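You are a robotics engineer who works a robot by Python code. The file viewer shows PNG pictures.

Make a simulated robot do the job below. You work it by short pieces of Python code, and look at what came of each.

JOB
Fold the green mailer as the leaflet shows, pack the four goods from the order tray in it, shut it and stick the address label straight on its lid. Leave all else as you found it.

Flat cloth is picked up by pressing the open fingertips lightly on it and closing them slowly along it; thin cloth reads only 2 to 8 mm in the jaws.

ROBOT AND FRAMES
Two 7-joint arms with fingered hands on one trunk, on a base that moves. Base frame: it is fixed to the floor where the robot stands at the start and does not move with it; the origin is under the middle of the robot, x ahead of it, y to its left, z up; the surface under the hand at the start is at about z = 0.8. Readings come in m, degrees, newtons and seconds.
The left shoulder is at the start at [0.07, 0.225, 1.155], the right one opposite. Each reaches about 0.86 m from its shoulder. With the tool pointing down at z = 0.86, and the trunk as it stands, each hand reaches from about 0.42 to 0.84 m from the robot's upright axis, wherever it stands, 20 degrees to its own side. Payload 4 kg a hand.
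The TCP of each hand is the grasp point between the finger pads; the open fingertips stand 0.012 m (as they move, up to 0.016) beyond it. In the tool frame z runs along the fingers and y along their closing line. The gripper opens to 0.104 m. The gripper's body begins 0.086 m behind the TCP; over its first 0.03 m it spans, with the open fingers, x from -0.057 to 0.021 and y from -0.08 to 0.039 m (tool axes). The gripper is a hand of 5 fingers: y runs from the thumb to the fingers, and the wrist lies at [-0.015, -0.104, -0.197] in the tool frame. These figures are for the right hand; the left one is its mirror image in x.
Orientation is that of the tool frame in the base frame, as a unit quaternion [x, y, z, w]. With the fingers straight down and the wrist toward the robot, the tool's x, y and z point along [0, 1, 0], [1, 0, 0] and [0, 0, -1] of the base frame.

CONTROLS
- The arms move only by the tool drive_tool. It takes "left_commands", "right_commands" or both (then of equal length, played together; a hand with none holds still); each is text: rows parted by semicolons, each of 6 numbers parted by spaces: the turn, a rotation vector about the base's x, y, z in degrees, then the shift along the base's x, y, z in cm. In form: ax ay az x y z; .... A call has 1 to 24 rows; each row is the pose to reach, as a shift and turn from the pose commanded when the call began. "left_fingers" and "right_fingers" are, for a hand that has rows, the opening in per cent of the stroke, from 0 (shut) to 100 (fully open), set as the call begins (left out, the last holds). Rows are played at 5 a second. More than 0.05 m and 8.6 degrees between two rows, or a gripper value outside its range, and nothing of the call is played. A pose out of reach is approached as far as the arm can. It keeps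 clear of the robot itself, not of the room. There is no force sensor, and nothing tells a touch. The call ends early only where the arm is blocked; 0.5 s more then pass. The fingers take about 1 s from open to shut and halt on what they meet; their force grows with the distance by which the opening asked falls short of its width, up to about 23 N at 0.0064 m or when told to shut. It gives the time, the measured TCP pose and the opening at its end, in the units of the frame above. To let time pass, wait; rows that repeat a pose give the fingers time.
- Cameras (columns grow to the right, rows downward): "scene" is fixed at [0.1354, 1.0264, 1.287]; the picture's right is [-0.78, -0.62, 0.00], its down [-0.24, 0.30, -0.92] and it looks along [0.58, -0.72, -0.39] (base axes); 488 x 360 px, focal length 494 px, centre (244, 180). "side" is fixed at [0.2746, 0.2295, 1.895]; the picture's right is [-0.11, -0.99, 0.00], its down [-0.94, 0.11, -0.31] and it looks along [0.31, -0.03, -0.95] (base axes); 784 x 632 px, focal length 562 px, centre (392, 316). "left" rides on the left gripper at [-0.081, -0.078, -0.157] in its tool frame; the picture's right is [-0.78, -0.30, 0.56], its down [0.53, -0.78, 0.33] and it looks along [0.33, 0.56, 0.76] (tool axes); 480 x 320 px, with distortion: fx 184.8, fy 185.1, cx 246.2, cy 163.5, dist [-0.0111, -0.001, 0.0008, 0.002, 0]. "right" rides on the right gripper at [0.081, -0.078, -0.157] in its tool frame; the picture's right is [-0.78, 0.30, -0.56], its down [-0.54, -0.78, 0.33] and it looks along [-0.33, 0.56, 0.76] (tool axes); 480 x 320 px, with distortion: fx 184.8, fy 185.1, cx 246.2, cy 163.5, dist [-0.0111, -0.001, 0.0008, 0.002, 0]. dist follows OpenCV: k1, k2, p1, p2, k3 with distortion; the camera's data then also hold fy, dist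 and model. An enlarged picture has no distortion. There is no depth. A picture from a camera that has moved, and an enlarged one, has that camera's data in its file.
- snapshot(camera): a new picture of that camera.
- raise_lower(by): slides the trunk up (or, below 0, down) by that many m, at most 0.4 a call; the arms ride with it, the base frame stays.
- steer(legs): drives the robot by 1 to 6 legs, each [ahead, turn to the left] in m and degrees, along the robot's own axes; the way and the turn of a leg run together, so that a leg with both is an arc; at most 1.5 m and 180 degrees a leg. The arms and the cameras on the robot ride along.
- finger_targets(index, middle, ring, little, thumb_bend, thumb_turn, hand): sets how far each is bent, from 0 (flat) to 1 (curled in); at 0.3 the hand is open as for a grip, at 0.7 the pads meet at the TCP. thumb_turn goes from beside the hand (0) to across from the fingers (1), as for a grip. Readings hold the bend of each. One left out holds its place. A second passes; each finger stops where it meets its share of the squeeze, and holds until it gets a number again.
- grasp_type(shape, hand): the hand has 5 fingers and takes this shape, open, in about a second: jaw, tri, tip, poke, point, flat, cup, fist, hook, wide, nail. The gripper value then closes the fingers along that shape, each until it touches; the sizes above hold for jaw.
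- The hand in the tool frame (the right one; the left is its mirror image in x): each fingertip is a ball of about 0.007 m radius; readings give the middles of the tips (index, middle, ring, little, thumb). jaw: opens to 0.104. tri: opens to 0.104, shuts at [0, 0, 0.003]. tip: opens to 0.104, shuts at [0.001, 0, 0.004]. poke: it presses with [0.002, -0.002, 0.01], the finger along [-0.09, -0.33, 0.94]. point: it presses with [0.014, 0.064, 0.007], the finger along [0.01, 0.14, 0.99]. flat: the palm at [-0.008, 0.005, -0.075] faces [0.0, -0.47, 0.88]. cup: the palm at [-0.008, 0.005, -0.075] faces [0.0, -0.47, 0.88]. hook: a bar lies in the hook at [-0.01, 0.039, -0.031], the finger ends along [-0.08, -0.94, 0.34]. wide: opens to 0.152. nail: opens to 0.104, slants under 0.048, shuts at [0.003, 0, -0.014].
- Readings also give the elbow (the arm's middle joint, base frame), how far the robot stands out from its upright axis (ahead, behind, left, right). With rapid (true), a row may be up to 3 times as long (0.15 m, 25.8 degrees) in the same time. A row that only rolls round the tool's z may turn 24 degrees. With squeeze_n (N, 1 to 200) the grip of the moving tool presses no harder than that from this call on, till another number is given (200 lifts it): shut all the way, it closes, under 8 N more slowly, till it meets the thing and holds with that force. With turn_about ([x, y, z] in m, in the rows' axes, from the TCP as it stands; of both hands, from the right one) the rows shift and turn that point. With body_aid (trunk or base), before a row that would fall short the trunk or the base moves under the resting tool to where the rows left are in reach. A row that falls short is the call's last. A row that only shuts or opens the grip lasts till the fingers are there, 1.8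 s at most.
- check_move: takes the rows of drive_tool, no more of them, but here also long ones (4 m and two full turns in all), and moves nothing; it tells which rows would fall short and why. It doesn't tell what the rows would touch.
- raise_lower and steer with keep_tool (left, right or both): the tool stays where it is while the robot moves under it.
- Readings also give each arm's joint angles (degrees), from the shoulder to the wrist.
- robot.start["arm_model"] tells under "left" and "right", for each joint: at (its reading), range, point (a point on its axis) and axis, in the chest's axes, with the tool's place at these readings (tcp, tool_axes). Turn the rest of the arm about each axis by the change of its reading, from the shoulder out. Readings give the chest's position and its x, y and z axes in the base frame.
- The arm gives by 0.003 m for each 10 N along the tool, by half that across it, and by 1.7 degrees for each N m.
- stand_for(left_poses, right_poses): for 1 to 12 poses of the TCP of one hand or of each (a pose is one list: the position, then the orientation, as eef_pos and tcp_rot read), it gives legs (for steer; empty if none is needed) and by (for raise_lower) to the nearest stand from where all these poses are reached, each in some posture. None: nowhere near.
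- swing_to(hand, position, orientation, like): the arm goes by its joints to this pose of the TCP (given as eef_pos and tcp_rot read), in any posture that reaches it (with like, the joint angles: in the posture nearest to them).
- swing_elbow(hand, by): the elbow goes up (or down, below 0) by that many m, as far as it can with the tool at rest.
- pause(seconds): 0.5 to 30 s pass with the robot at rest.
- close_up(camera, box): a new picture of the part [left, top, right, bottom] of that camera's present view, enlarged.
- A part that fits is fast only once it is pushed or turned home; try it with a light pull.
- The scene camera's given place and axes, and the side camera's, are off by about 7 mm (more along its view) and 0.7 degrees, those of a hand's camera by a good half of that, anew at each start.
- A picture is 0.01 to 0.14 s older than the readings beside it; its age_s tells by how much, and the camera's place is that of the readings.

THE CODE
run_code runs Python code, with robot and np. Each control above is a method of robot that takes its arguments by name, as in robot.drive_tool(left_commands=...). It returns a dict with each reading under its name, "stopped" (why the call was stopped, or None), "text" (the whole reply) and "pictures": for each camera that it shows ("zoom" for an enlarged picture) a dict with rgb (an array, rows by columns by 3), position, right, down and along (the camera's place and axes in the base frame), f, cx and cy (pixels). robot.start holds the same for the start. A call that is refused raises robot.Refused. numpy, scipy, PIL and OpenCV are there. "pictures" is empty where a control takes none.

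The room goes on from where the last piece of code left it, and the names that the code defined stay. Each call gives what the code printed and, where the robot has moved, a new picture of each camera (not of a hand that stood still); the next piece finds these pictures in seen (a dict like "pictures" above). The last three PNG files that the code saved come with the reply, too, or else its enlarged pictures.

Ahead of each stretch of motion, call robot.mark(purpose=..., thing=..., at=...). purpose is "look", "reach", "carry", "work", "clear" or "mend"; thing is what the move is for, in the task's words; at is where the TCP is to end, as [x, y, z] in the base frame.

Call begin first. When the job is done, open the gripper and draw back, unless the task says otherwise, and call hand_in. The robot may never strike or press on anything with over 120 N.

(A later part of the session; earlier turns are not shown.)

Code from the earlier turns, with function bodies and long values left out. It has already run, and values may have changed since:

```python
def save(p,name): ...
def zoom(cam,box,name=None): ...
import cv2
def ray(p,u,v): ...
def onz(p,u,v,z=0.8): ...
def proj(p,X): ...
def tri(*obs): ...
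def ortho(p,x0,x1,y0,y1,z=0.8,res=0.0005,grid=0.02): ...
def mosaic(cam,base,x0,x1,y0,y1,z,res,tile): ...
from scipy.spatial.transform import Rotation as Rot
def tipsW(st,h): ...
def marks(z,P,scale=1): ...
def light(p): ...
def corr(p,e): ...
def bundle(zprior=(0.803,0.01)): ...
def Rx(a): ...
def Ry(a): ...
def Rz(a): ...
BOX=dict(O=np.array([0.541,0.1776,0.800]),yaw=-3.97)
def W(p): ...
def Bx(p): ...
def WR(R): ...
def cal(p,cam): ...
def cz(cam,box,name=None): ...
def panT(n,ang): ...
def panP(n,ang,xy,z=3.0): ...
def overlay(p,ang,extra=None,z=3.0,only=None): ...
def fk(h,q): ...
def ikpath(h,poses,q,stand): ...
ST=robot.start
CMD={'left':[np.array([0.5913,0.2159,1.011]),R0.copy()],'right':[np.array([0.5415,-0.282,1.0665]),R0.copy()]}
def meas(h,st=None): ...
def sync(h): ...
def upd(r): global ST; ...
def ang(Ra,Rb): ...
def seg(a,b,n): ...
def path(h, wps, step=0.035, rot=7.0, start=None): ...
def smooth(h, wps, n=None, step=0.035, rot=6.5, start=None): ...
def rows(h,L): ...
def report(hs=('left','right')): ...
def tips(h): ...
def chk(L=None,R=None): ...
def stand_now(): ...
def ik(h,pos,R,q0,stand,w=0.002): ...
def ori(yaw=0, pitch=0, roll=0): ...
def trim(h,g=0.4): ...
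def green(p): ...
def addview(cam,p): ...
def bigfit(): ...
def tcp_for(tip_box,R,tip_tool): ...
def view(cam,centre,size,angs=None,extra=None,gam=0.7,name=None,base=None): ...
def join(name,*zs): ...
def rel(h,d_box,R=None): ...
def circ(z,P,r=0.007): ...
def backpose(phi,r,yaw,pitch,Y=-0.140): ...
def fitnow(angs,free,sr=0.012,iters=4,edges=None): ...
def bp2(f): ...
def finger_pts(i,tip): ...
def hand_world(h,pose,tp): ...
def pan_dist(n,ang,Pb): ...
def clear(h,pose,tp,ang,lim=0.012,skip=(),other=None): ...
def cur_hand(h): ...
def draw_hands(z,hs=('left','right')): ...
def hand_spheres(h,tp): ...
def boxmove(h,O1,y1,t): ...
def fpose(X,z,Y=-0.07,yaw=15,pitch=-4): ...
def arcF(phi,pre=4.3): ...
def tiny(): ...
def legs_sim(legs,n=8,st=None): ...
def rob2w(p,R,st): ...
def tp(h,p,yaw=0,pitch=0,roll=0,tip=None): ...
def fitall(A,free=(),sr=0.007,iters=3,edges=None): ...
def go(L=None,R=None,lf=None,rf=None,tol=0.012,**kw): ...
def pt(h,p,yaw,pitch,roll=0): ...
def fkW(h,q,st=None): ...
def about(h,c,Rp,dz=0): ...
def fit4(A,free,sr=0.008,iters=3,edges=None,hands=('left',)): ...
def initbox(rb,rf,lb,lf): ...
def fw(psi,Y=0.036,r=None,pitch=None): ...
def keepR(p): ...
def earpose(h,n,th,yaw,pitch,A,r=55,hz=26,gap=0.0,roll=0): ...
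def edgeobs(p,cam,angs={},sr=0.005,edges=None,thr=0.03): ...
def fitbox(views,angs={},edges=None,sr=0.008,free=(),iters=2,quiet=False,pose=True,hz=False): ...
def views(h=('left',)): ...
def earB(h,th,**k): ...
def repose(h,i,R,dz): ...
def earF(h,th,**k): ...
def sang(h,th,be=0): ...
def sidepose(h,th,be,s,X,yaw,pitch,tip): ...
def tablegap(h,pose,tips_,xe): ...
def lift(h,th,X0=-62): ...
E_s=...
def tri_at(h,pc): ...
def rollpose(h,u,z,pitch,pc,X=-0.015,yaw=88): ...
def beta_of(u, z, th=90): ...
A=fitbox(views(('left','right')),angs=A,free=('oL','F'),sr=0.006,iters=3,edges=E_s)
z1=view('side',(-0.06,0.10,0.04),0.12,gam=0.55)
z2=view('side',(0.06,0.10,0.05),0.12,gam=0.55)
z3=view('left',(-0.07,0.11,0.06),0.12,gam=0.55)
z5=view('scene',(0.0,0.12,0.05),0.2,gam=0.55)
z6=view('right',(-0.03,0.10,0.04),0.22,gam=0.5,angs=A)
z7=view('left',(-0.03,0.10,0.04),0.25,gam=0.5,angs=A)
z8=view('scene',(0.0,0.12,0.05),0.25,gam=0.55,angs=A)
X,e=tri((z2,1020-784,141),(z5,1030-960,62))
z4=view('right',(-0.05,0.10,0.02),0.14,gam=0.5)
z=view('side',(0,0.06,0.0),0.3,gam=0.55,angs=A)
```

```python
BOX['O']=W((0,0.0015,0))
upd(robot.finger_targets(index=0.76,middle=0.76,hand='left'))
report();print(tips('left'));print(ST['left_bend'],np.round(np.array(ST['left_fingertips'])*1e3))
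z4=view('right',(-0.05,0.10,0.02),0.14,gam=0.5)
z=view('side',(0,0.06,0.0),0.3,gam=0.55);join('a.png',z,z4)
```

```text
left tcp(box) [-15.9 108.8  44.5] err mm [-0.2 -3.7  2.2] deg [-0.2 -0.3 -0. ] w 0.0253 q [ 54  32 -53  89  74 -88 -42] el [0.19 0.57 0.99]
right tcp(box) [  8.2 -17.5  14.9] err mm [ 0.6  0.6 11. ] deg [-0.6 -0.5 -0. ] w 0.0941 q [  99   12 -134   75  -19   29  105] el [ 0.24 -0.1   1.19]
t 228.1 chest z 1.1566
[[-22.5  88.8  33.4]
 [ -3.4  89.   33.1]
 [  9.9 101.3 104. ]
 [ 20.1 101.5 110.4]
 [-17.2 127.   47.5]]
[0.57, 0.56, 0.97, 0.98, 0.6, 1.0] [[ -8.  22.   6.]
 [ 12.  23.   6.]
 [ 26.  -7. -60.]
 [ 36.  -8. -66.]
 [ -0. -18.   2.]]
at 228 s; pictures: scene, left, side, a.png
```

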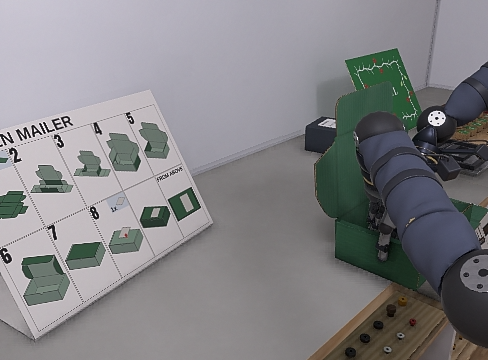

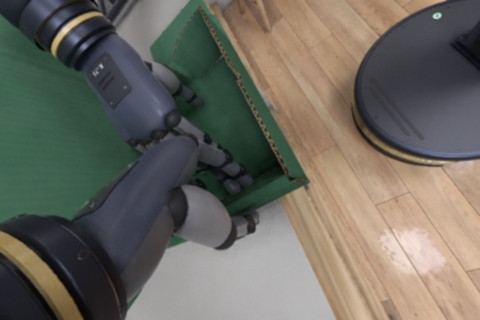

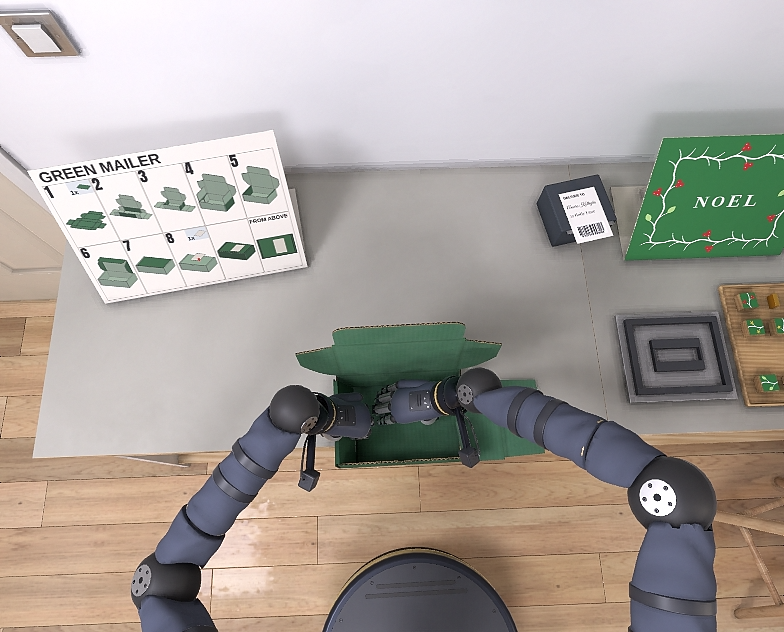

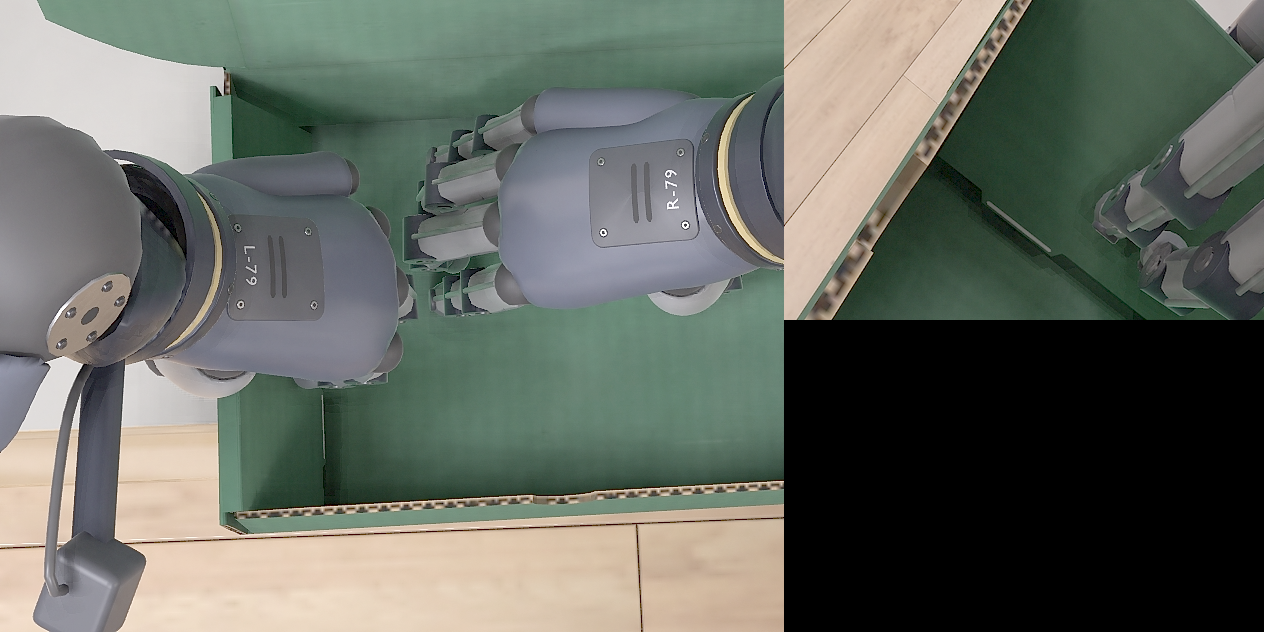

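```python
upd(robot.finger_targets(thumb_bend=0.8,hand='left'))
print(tips('left')[[0,1,4]],ST['left_bend'])
p0,R0_=CMD['left'];tipv=np.array([0,0.022,0.005]);c0=Bx(p0+R0_@tipv);print(c0)
tgt=tp('left',(c0[0],0.104,0.025),88,-12,0,tip=tipv)
ok=go(L=seg(CMD['left'],tgt,5)+[tgt])
report();print(tips('left'));print(ST['left_bend'],np.round(np.array(ST['left_fingertips'])*1e3))
z4=view('right',(-0.05,0.10,0.02),0.14,gam=0.5)
z=view('side',(0,0.06,0.0),0.3,gam=0.55);join('a.png',z,z4)
```

```text
[[-22.3  91.1  33. ]
 [ -3.7  89.5  32.8]
 [-15.8 125.7  43.6]] [0.57, 0.56, 0.97, 0.98, 0.67, 1.0]
[-0.015   0.0925  0.0318]
left tcp(box) [-15.2 116.1  41.7] err mm [ 0.1 -8.4  7.2] deg [-0.3 -0.7 -0.5] w 0.0189 q [ 52  34 -51  89  76 -86 -46] el [0.19 0.58 0.99]
right tcp(box) [  6.9 -17.7  12.4] err mm [-0.7  0.5  8.5] deg [-0.5 -0.7 -0. ] w 0.0946 q [  99   12 -134   75  -19   30  105] el [ 0.24 -0.1   1.19]
t 230.3 chest z 1.1552
[[-21.2  95.5  30.8]
 [ -3.5  93.7  31.7]
 [  9.2 110.3 101.6]
 [ 20.2 111.8 108.2]
 [-16.6 126.6  40.6]]
[0.56, 0.56, 0.98, 0.98, 0.68, 1.0] [[ -7.  22.   6.]
 [ 11.  24.   5.]
 [ 25.  -6. -60.]
 [ 36.  -8. -66.]
 [ -1. -10.   3.]]
at 230 s; pictures: scene, left, side, a.png
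```

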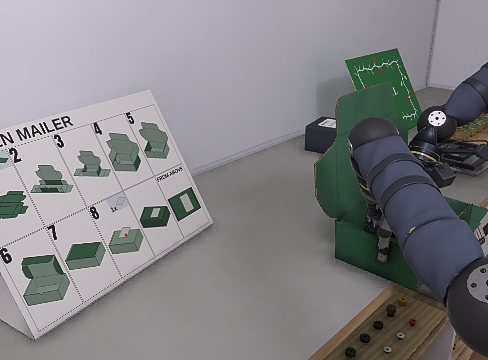

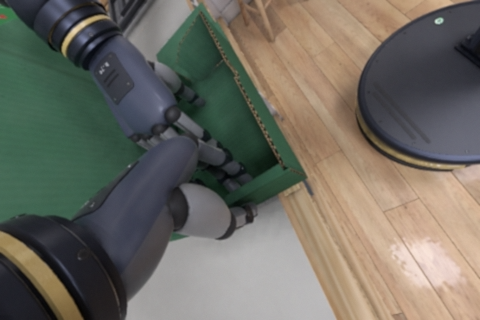

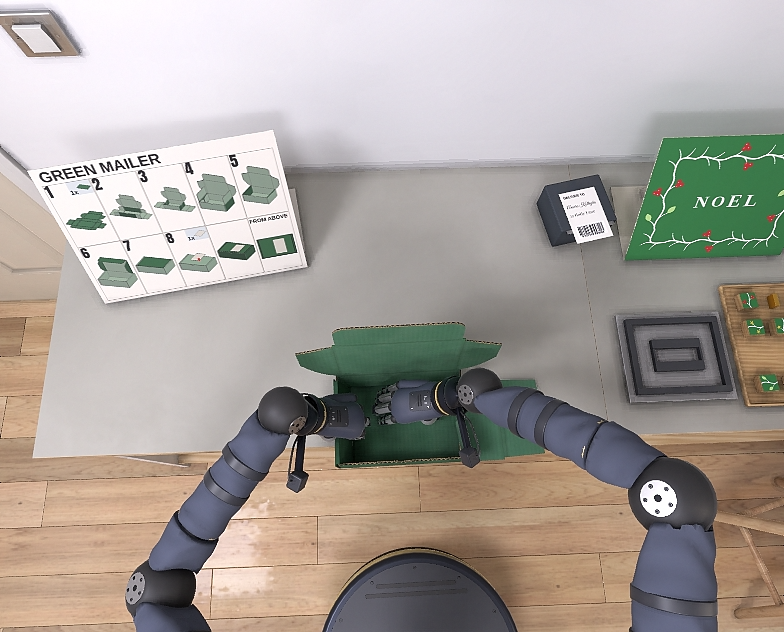

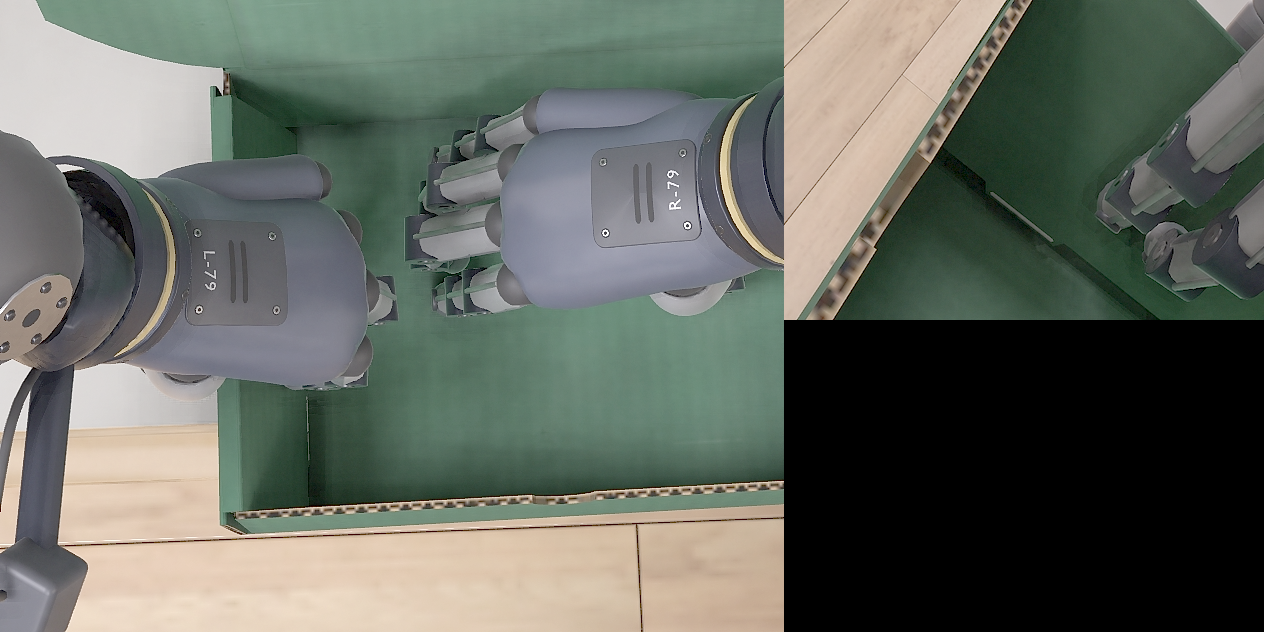

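```python
A.update(sang('left',90,168))
print(clear('left',meas('left'),ST['left_fingertips'],A,lim=0.008))
z1=view('side',(-0.045,0.10,0.02),0.10,gam=0.5)
z4=view('right',(-0.04,0.10,0.01),0.08,gam=0.45)
z3=view('left',(-0.05,0.11,0.04),0.12,gam=0.5)
z5=view('scene',(0.01,0.115,0.08),0.12,gam=0.55)
z6=view('right',(0.02,0.105,0.075),0.12,gam=0.55)
join('a.png',z1,z4);join('b.png',z3,z5,z6)
```

```text
iL/t0:-4 iL/f2:-3 oL/f4:-2 oL/t4:-2 iL/t1:-2 sL/f2:-2 sL/t2:-2
at 230 s; pictures: a.png, b.png
```

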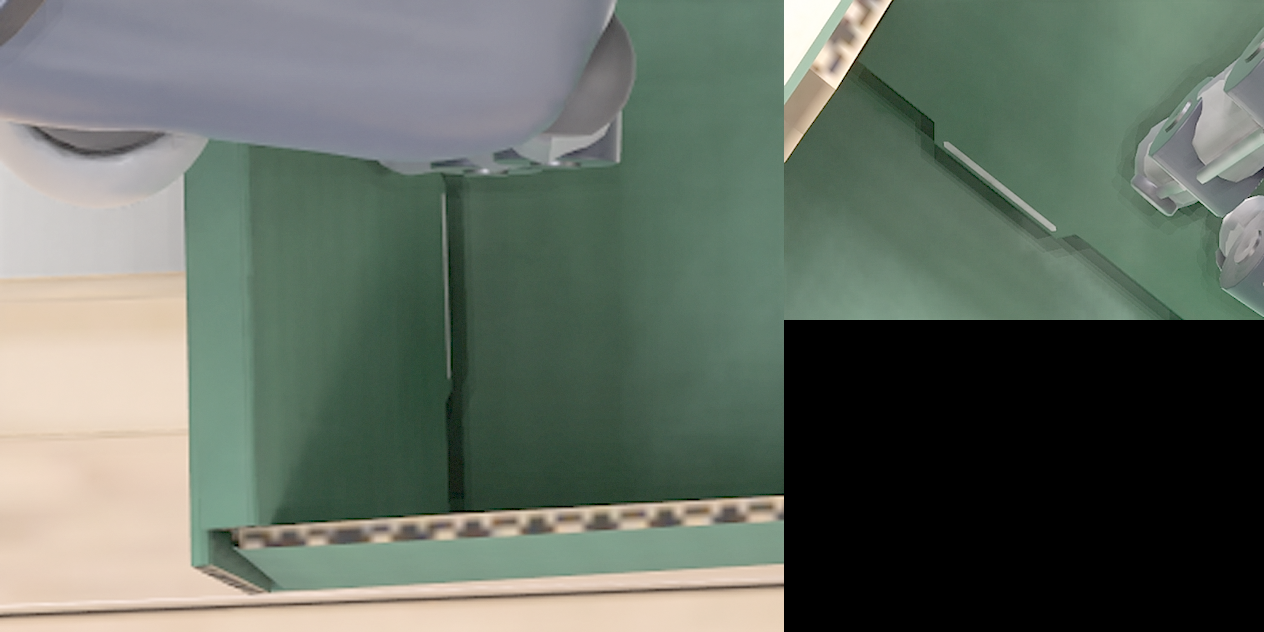

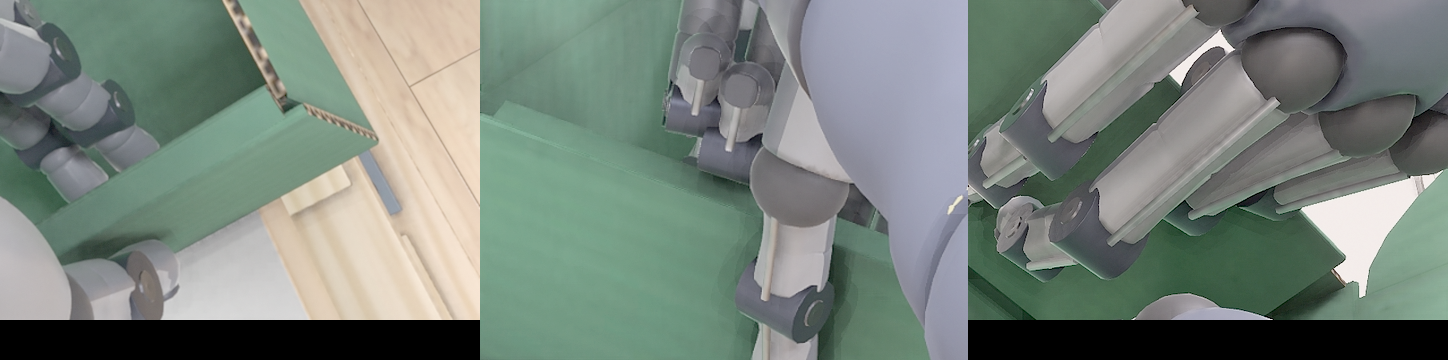

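```python
X,e=tri((z1,450,378),(z4,945-784,145));print('ridge front end',(Bx(X)*1e3).round(1),e)
def about(pose,piv_box,axis_box,deg,shift_mm=(0,0,0)):
    c=W(piv_box);R=Rot.from_rotvec(np.radians(deg)*(Rz(BOX['yaw'])@np.array(axis_box,float))).as_matrix()
    return (c+R@(pose[0]-c)+Rz(BOX['yaw'])@np.array(shift_mm)/1e3,R@pose[1])
m=meas('left');tl=np.array(ST['left_fingertips'])
L=[about(m,(0,0.1205,0.077),(1,0,0),d,(0,y,z)) for d,y,z in ((2,5,-1),(5,4,0.5),(8,4,1.5),(11,4,2),(13,4,2),(13,4,2))]
for P in L: print((Bx(P[0]+tl@P[1].T)*1e3).round(0)[[0,2,4]].tolist())
AA=dict(A);AA.update(sang('left',90,180));print(clear('left',L[-1],tl,AA,lim=0.008,other=cur_hand('right')))
chk(L=L)
ok=go(L=L)
report();print(tips('left'));print(ST['left_bend'],np.round(np.array(ST['left_fingertips'])*1e3))
z1=view('side',(-0.045,0.10,0.02),0.10,gam=0.5)
z4=view('right',(-0.04,0.10,0.01),0.08,gam=0.45)
z3=view('left',(-0.05,0.11,0.04),0.14,gam=0.5)
z5=view('scene',(0.01,0.115,0.05),0.2,gam=0.55)
join('a.png',z1,z4);join('b.png',z3,z5)
```

```text
ridge front end [-52.4  93.6   7.7] [0.0001, 0.0001]
[[-21.0, 102.0, 29.0], [9.0, 114.0, 100.0], [-17.0, 133.0, 40.0]]
[[-21.0, 104.0, 29.0], [9.0, 112.0, 101.0], [-17.0, 134.0, 42.0]]
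[[-21.0, 106.0, 29.0], [9.0, 111.0, 101.0], [-17.0, 136.0, 43.0]]
[[-21.0, 109.0, 29.0], [9.0, 110.0, 101.0], [-17.0, 137.0, 44.0]]
[[-21.0, 111.0, 28.0], [9.0, 109.0, 101.0], [-17.0, 139.0, 45.0]]
[[-21.0, 111.0, 28.0], [9.0, 109.0, 101.0], [-17.0, 139.0, 45.0]]
iL/f2:-7 iL/t0:-7 iL/t1:-7 sL/f2:-4 eFL/t0:-4 eFL/t1:-2 eBL/f2:-1
every row is in reach
left fingertips at the last pose, as now bent (base frame): [[0.395, 0.314, 0.83], [0.414, 0.312, 0.83], [0.425, 0.311, 0.903], [0.436, 0.311, 0.909], [0.401, 0.342, 0.847]]
left tcp(box) [-14.3 121.4  46. ] err mm [ 0.6 -6.8  2.4] deg [-0.9 -0.  -0. ] w 0.0187 q [ 57  30 -57  90  69 -93 -40] el [0.21 0.56 1.01]
right tcp(box) [  8.9 -16.4  13.6] err mm [1.3 1.7 9.7] deg [-0.5 -0.6 -0. ] w 0.0942 q [  99   12 -134   75  -19   30  105] el [ 0.24 -0.1   1.19]
t 232.0 chest z 1.1571
[[-20.6  99.4  30. ]
 [ -1.6 100.   29.1]
 [  9.6 103.3 102.8]
 [ 21.  103.2 110.2]
 [-15.5 128.7  45.5]]
[0.54, 0.53, 0.97, 0.98, 0.7, 1.0] [[ -7.  26.   6.]
 [ 12.  27.   7.]
 [ 24.  -6. -59.]
 [ 36.  -8. -66.]
 [ -1.  -7.   3.]]
at 232 s; pictures: scene, left, side, a.png, b.png
```

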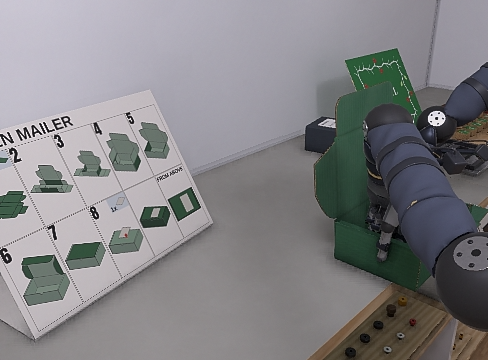

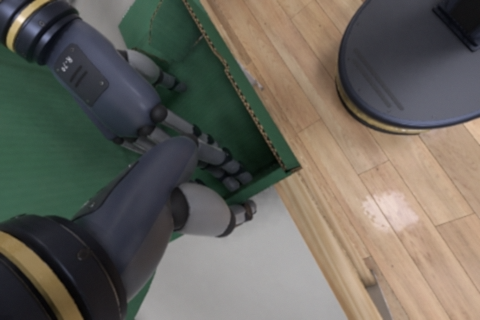

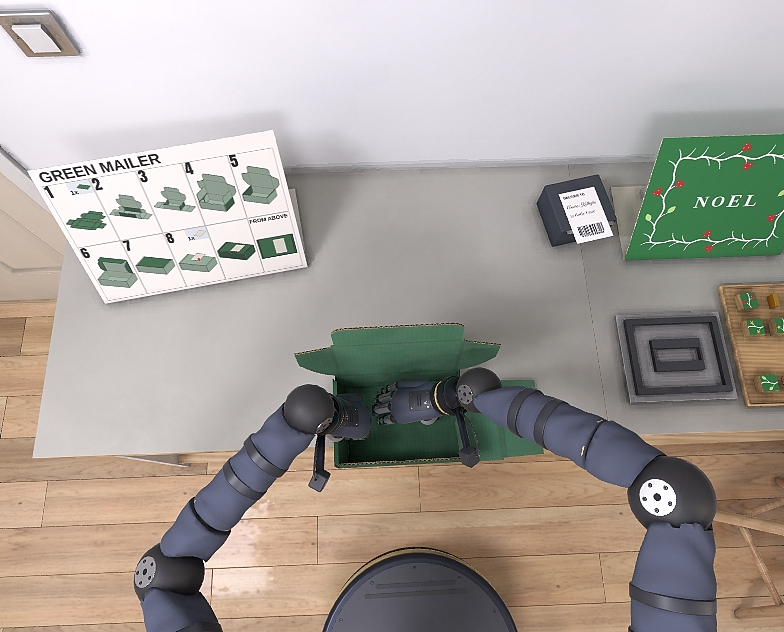

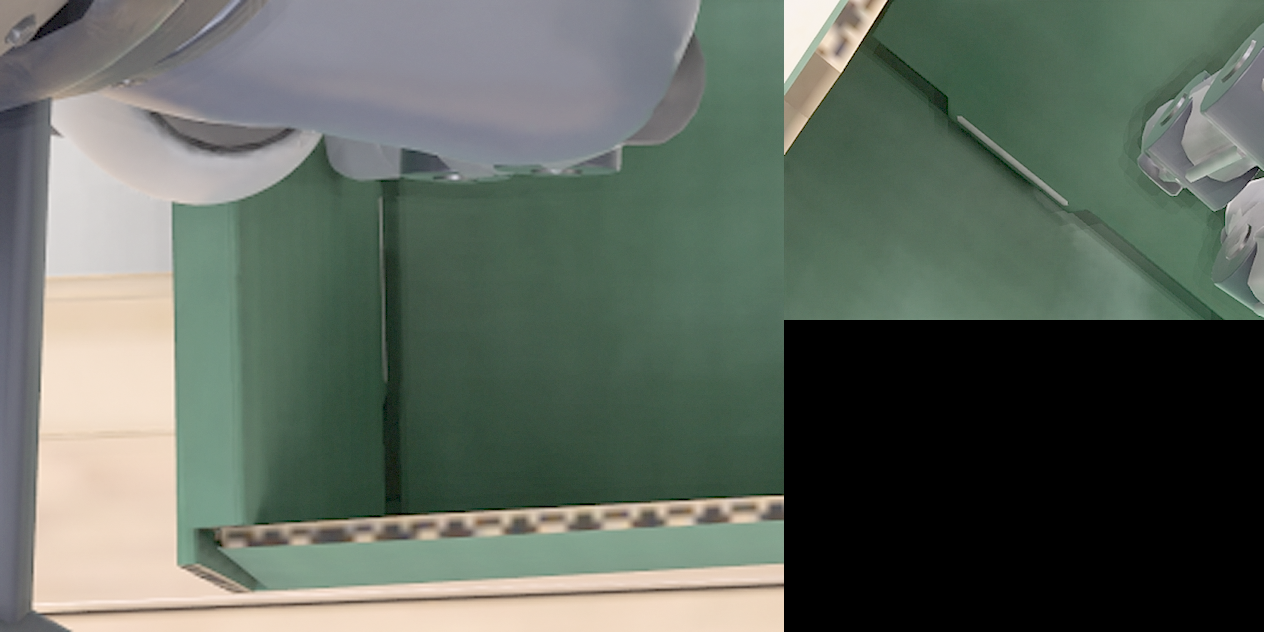

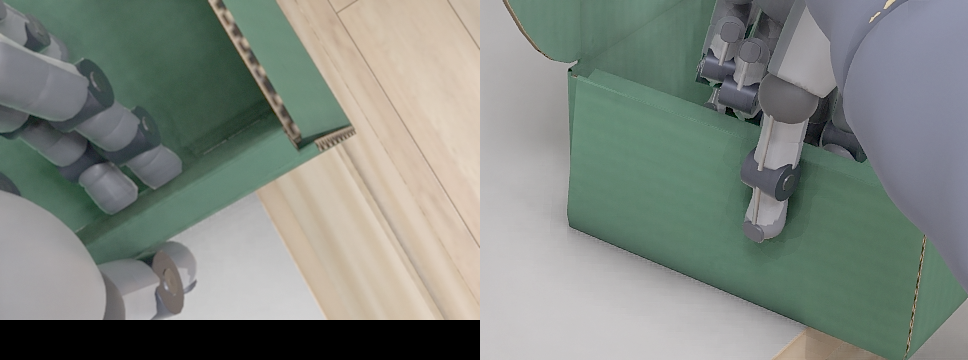

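```python
c=tuple(CMD['left'])
L=[about(c,(0,0.1205,0.077),(1,0,0),d,(0,y,z)) for d,y,z in ((3,0.5,0.3),(6,1,0.6),(9,1.5,1),(9,1.5,1))]
print(clear('left',L[-1],np.array(ST['left_fingertips']),AA,lim=0.008,other=cur_hand('right')))
ok=go(L=L,tol=0.016)
report();print(tips('left'));print(ST['left_bend'],np.round(np.array(ST['left_fingertips'])*1e3))
z1=view('side',(-0.045,0.10,0.02),0.10,gam=0.5)
z4=view('right',(-0.04,0.10,0.01),0.08,gam=0.45)
z3=view('left',(-0.05,0.11,0.04),0.14,gam=0.5)
z5=view('scene',(0.01,0.115,0.05),0.2,gam=0.55)
join('a.png',z1,z4);join('b.png',z3,z5)
```

```text
iL/f2:-8 iL/t0:-7 iL/t1:-7 eFL/t0:-7 oL/t1:-6 sL/f2:-6 oL/t0:-5
left tcp(box) [-15.7 127.8  48.7] err mm [-0.9 -7.   2.5] deg [-1.5 -0.3 -0.2] w 0.0221 q [ 60  28 -61  89  65 -98 -38] el [0.22 0.55 1.01]
right tcp(box) [  8.9 -16.2  13.6] err mm [1.3 1.9 9.7] deg [-0.8 -0.5 -0. ] w 0.0922 q [  99   12 -135   75  -19   30  105] el [ 0.24 -0.09  1.19]
t 233.3 chest z 1.1571
[[-22.9 108.2  30. ]
 [ -2.5 106.9  27.7]
 [  7.8 101.5 102.4]
 [ 19.1 100.4 109.8]
 [-16.8 137.9  51.6]]
[0.53, 0.52, 0.97, 0.98, 0.7, 1.0] [[ -8.  26.   5.]
 [ 12.  29.   7.]
 [ 24.  -6. -59.]
 [ 36.  -8. -66.]
 [ -1. -10.   3.]]
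at 233 s; pictures: scene, left, side, a.png, b.png
```

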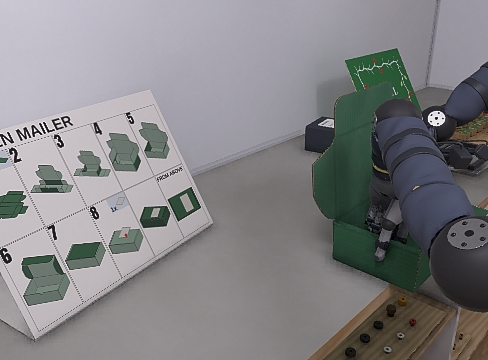

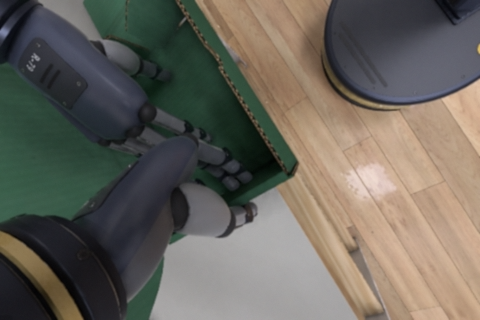

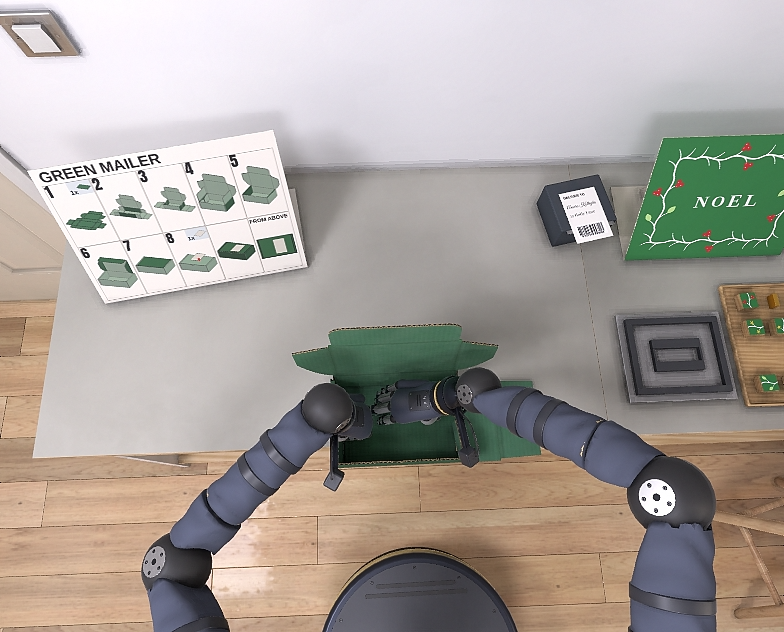

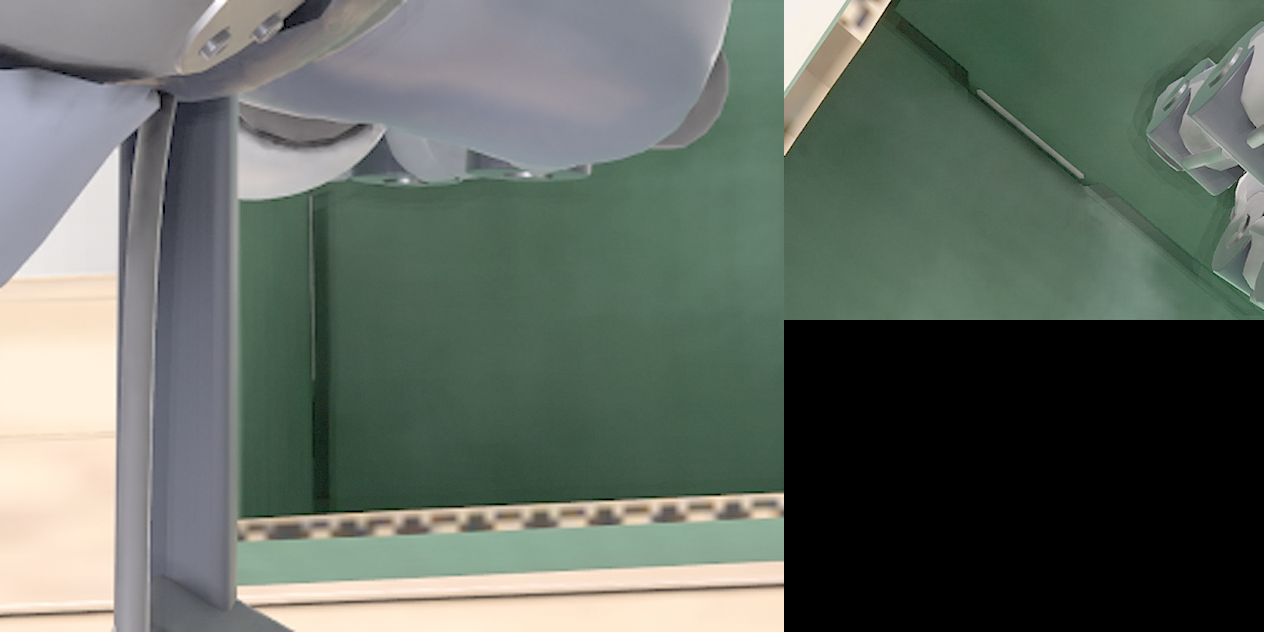

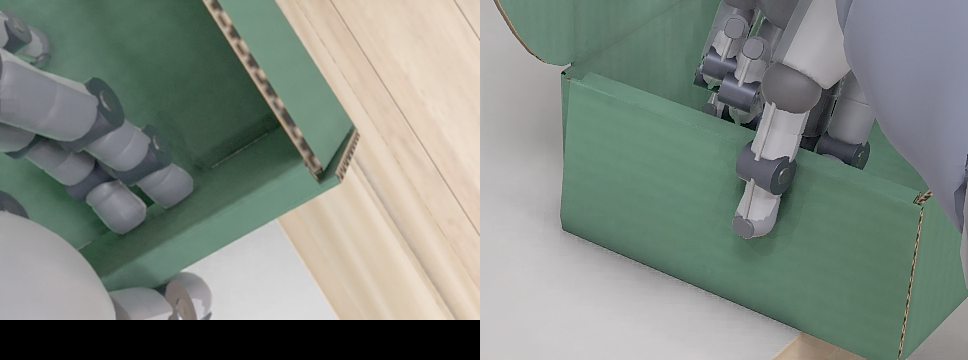

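```python
BOX['O']=W((0,0.005,0))
A.update(sang('left',90,178))
E_t=[e for e in E_s if e[0] not in('iL','oL','eFL','eBL','F')]
A=fitbox(views(('left','right')),angs=A,free=('B','lid','oR'),sr=0.006,iters=3,edges=E_t)
X,e=tri((z1,314,380),(z4,978-784,92));print('ridge front end',(Bx(X)*1e3).round(1),e)
print(tips('left'))
za=view('side',(0,0,0),0.42,gam=0.55,angs=A)
zb=view('side',(-0.04,-0.11,0.003),0.09,gam=0.5,extra=W(np.array([(x,-u,0.003) for x in(-0.056,-0.025) for u in (0.108,0.112,0.116)])))
zl=cz('scene',[135,105,185,175]);zl2=cz('side',[235,155,290,215])
join('a.png',za,zb);join('b.png',np.asarray(zl['rgb']).astype(np.uint8),np.asarray(zl2['rgb']).astype(np.uint8))
```

```text
box [0.4098 0.2103 0.8005] -3.73 n [36, 40, 0, 19, 30, 8, 0, 0, 0, 10] med 0.14 B=84.5(0) lid=-0.4(0) oR=0.5(5) 
ridge front end [-52.6 104.2   5.4] [0.0001, 0.0001]
[[-24.  101.3  30. ]
 [ -3.6 100.3  27.7]
 [  6.7  95.  102.4]
 [ 18.1  94.  109.8]
 [-18.3 131.   51.6]]
at 233 s; pictures: a.png, b.png
```

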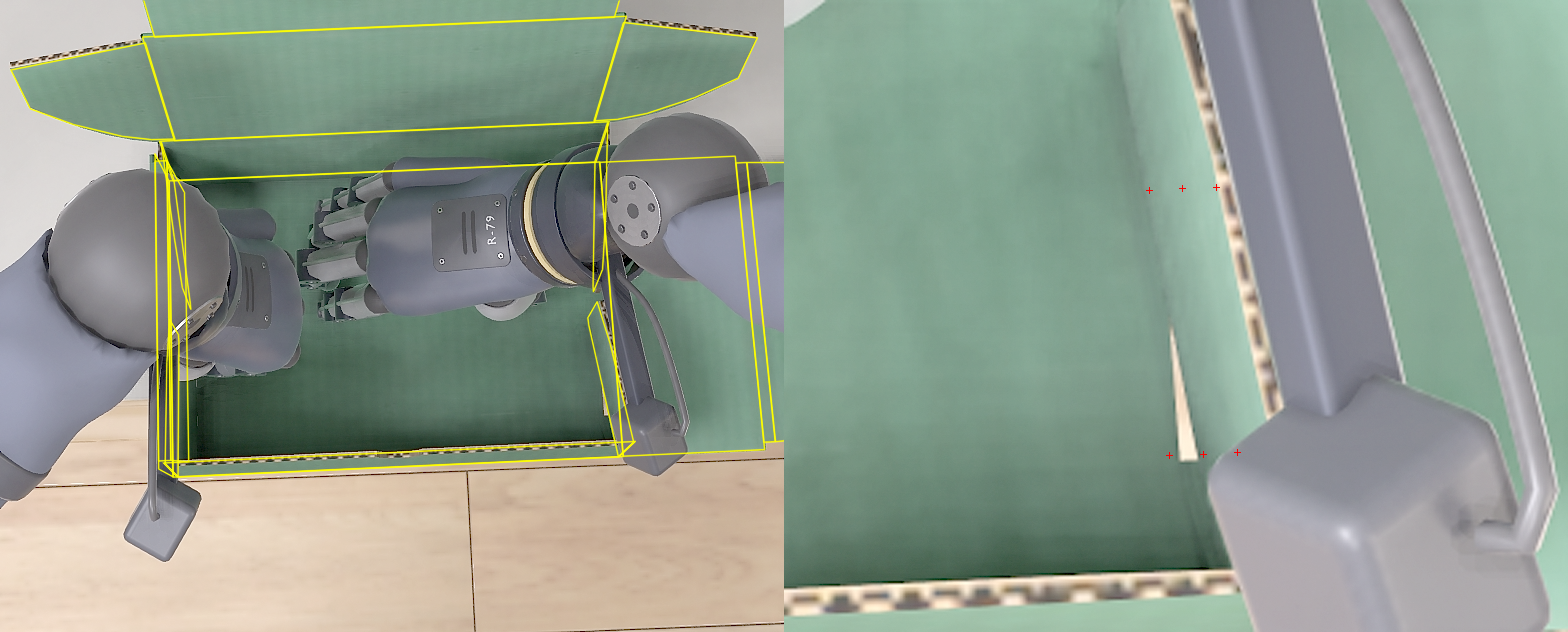

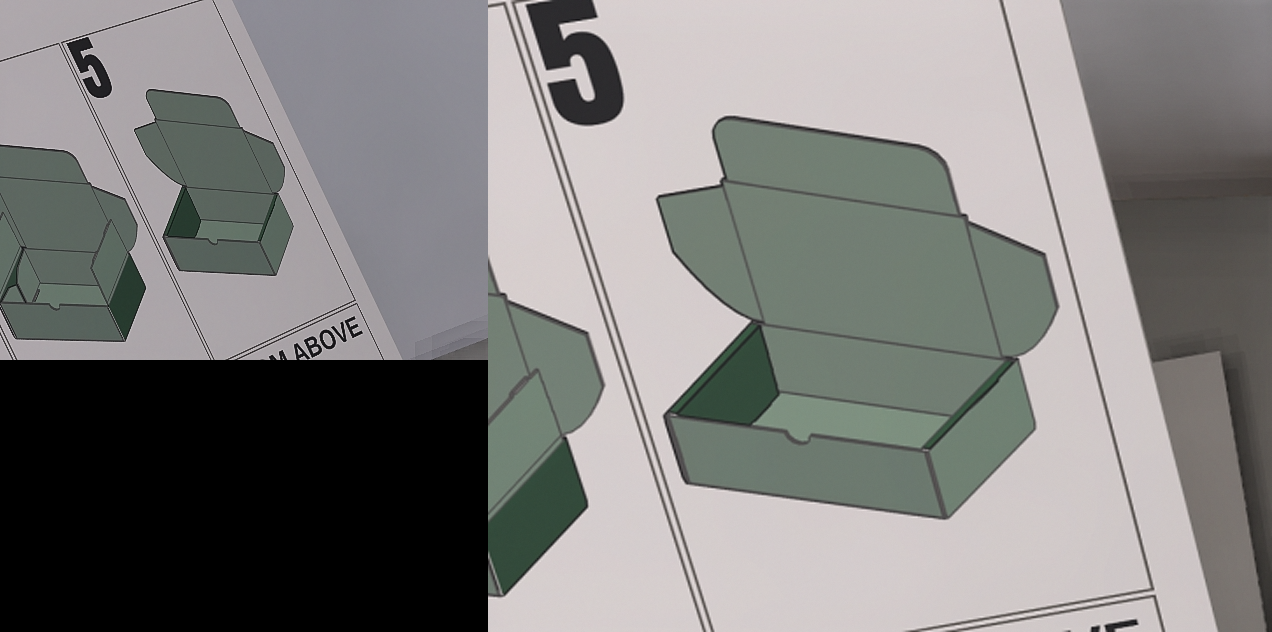

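```python
c=tuple(CMD['left'])
L=[about(c,(0,0.1205,0.072),(1,0,0),d,(0,y,z)) for d,y,z in ((2.5,0,0.7),(5,-0.3,1.4),(7.5,-0.6,2),(7.5,-0.6,2))]
print(clear('left',L[-1],np.array(ST['left_fingertips']),AA,lim=0.0,skip=('iL','oL','sL','eFL','eBL'),other=cur_hand('right')))
chk(L=L)
ok=go(L=L,tol=0.018)
report();print(tips('left'));print(ST['left_bend'],np.round(np.array(ST['left_fingertips'])*1e3))
A=fitbox(views(('left','right')),angs=A,free=('B','lid','oR'),sr=0.006,iters=3,edges=E_t)
z1=view('side',(-0.045,0.10,0.02),0.10,gam=0.5)
z4=view('right',(-0.04,0.105,0.01),0.08,gam=0.45)
z3=view('left',(-0.05,0.11,0.02),0.12,gam=0.5)
z5=view('scene',(0.01,0.115,0.05),0.2,gam=0.55)
join('a.png',z1,z4);join('b.png',z3,z5)
```

```text
HAND:f1/f2:28
every row is in reach
left fingertips at the last pose, as now bent (base frame): [[0.395, 0.326, 0.83], [0.415, 0.323, 0.827], [0.425, 0.306, 0.9], [0.436, 0.303, 0.907], [0.402, 0.351, 0.856]]
left tcp(box) [-17.2 122.8  51.6] err mm [-1.1 -7.9  2.2] deg [-1.8 -0.2 -0.5] w 0.0257 q [  62   25  -64   87   61 -102  -36] el [0.23 0.54 1.02]
right tcp(box) [  9.4 -23.3  14.1] err mm [ 1.3  1.3 10.2] deg [-1.  -0.4 -0. ] w 0.093 q [  99   12 -135   75  -19   30  106] el [ 0.24 -0.09  1.2 ]
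t 234.6 chest z 1.1571
[[-24.  105.5  29.7]
 [ -4.1 104.2  27.7]
 [  6.6  90.1 101.6]
 [ 17.9  88.2 108.7]
 [-18.1 135.4  57. ]]
[0.53, 0.51, 0.97, 0.98, 0.69, 1.0] [[ -8.  27.   6.]
 [ 12.  30.   7.]
 [ 24.  -6. -59.]
 [ 36.  -8. -66.]
 [ -0. -13.   4.]]
box [0.41   0.213  0.8005] -3.78 n [37, 39, 0, 20, 30, 8, 0, 0, 0, 10] med 0.16 B=84.6(0) lid=-0.4(0) oR=-0.0(6)
at 235 s; pictures: scene, left, side, a.png, b.png
```

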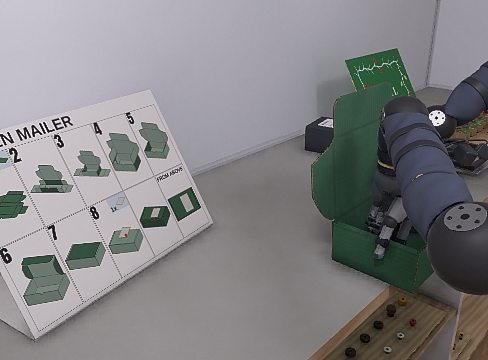

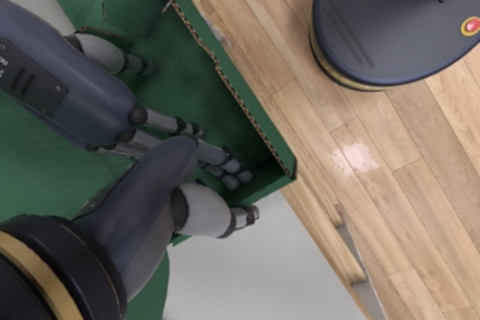

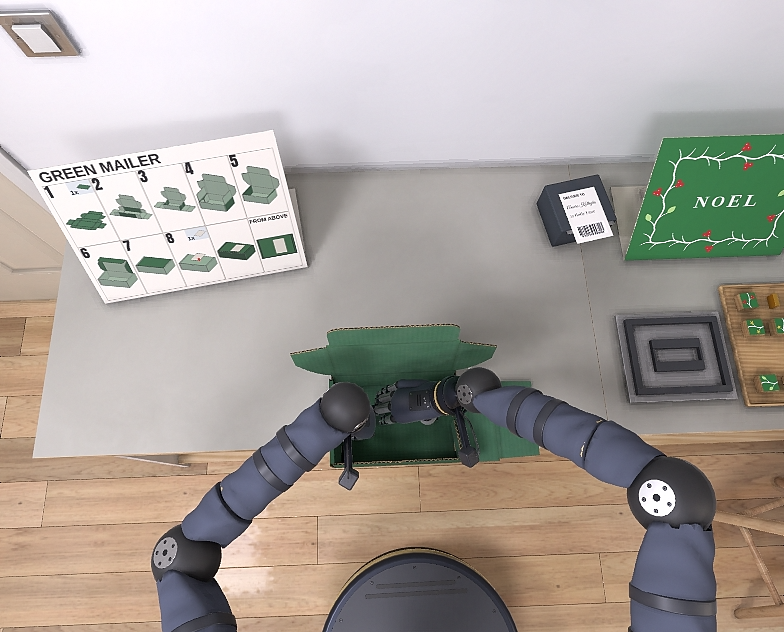

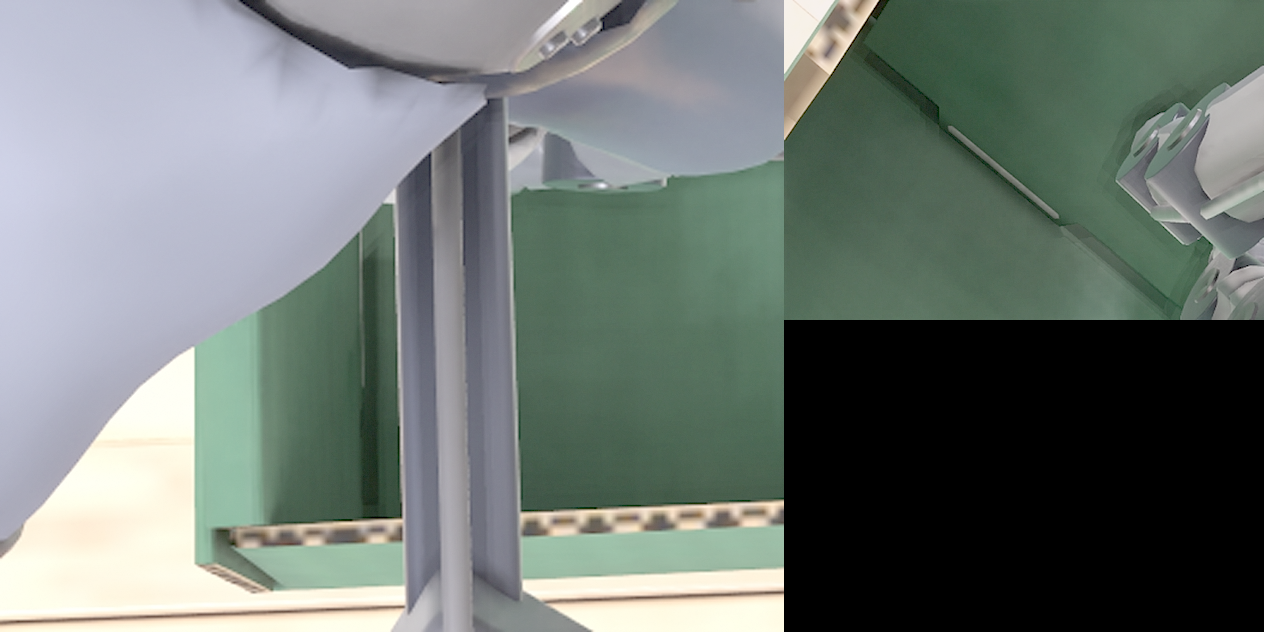

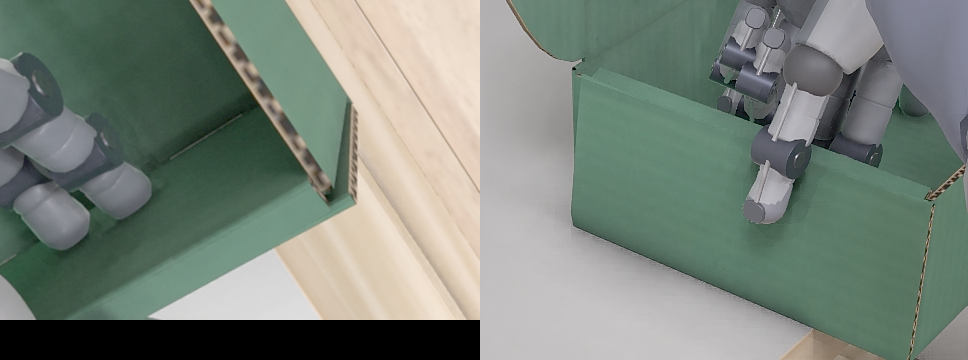

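```python
X,e=tri((z1,363,386),(z4,949-784,129));print('ridge front end',(Bx(X)*1e3).round(1),e)
print('outer top front corner',(Bx(onz(z1,196,565,0.8775))*1e3).round(1),'outer bottom front',(Bx(onz(z1,262,591,0.8025))*1e3).round(1),'front wall top end',(Bx(onz(z1,231,538,0.875))*1e3).round(1))
print('strip inner',(Bx(onz(z1,256,480,0.8795))*1e3).round(1))
print(tips('left'))
z4b=view('right',(-0.04,0.107,0.004),0.045,gam=0.45)
z3b=view('left',(-0.045,0.107,0.004),0.06,gam=0.4)
z3c=view('left',(-0.075,0.115,0.07),0.05,gam=0.5)
join('a.png',*[cv2.resize(z['im'],None,fx=1.1,fy=1.1) for z in(z4b,z3b,z3c)])
z6=view('right',(0.06,0.107,0.04),0.13,gam=0.45);z7=view('side',(0.07,0.112,0.07),0.07,gam=0.5);z8=view('scene',(0.075,0.115,0.06),0.07,gam=0.5)
join('b.png',z6,z8,cv2.resize(z7['im'],None,fx=0.6,fy=0.6))
```

```text
ridge front end [-52.6 105.4   5.2] [0.0, 0.0]
outer top front corner [-78.5 120.   77. ] outer bottom front [-78.  119.3   2. ] front wall top end [-75.3 116.   74.5]
strip inner [-68.9 112.4  79. ]
[[-24.1 102.7  29.7]
 [ -4.2 101.5  27.7]
 [  6.5  87.4 101.6]
 [ 17.8  85.4 108.7]
 [-18.3 132.6  57. ]]
at 235 s; pictures: a.png, b.png
```

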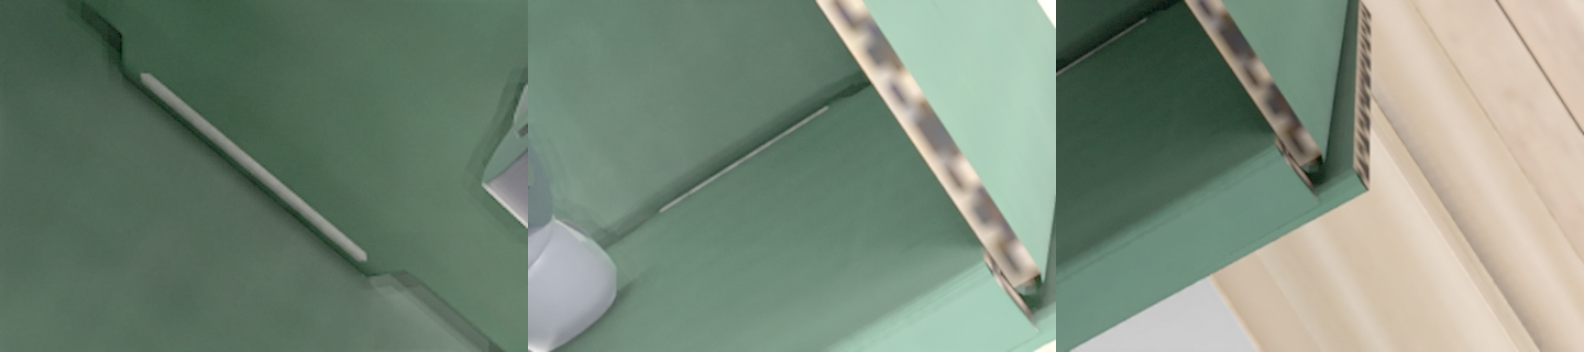

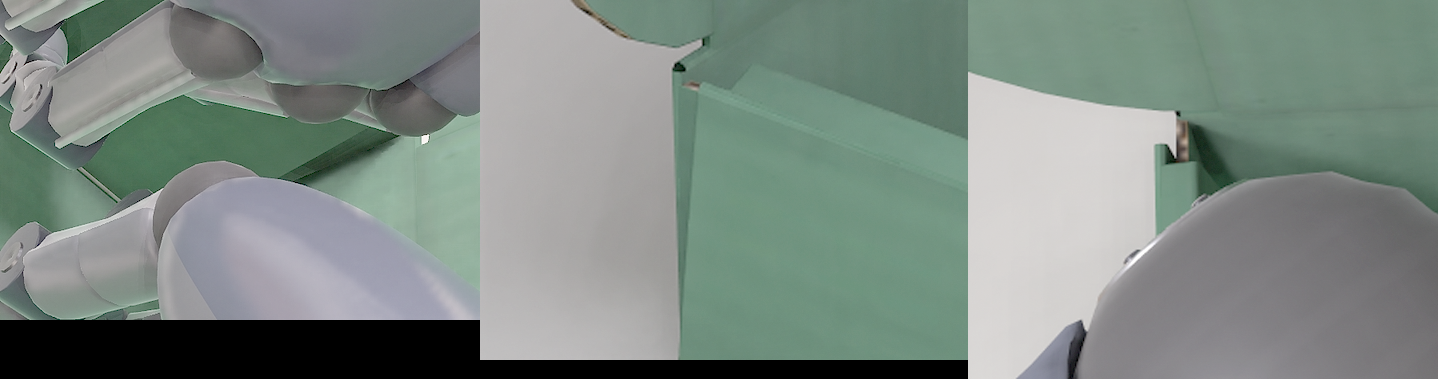

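```python
c=tuple(CMD['left'])
L=[about(c,(0,0.118,0.060),(1,0,0),d,(0,y,z)) for d,y,z in ((3,0.5,0),(6,1,0),(9,1.5,0),(9,1.5,0))]
print(clear('left',L[-1],np.array(ST['left_fingertips']),AA,lim=0.0,skip=('iL','oL','sL','eFL','eBL'),other=cur_hand('right')))
r=robot.check_move(left_commands=rows('left',L));print(r['text'][:200])
ok=go(L=L,tol=0.02)
report();print(tips('left'));print(ST['left_bend'],np.round(np.array(ST['left_fingertips'])*1e3))
A=fitbox(views(('left','right')),angs=A,free=('B','lid','oR'),sr=0.006,iters=3,edges=E_t)
z1=view('side',(-0.045,0.10,0.02),0.10,gam=0.5)
z4=view('right',(-0.04,0.105,0.01),0.08,gam=0.45)
z3=view('left',(-0.05,0.11,0.02),0.12,gam=0.5)
z5=view('scene',(0.01,0.115,0.05),0.2,gam=0.55)
join('a.png',z1,z4);join('b.png',z3,z5)
```

```text
HAND:f1/palm:23
every row is in reach
left fingertips at the last pose, as now bent (base frame): [[0.395, 0.332, 0.828], [0.415, 0.33, 0.826], [0.425, 0.302, 0.896], [0.436, 0.298, 0.902], [0.402, 0.355, 0.861]]
left tcp(box) [-16.7 122.4  54. ] err mm [-0.5 -8.6  2.9] deg [-2.5 -0.1 -0.7] w 0.0305 q [  66   23  -71   85   60 -105  -34] el [0.24 0.52 1.04]
right tcp(box) [  9.5 -27.   13.3] err mm [1.4 0.3 9.4] deg [-1.2 -0.4 -0. ] w 0.091 q [  99   12 -135   75  -19   30  106] el [ 0.24 -0.09  1.2 ]
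t 235.9 chest z 1.1555
[[-23.6 107.1  29.2]
 [ -3.6 106.2  25.7]
 [  7.   82.8  98.7]
 [ 18.3  79.8 105.5]
 [-17.1 137.9  63.8]]
[0.52, 0.5, 0.97, 0.98, 0.68, 1.0] [[ -8.  28.   5.]
 [ 12.  32.   7.]
 [ 24.  -6. -59.]
 [ 36.  -8. -66.]
 [  0. -18.   5.]]
box [0.411  0.2187 0.8005] -3.9 n [37, 38, 0, 21, 32, 8, 0, 0, 0, 10] med 0.18 B=85.0(0) lid=-0.8(0) oR=-0.8(6)
at 236 s; pictures: scene, left, side, a.png, b.png
```

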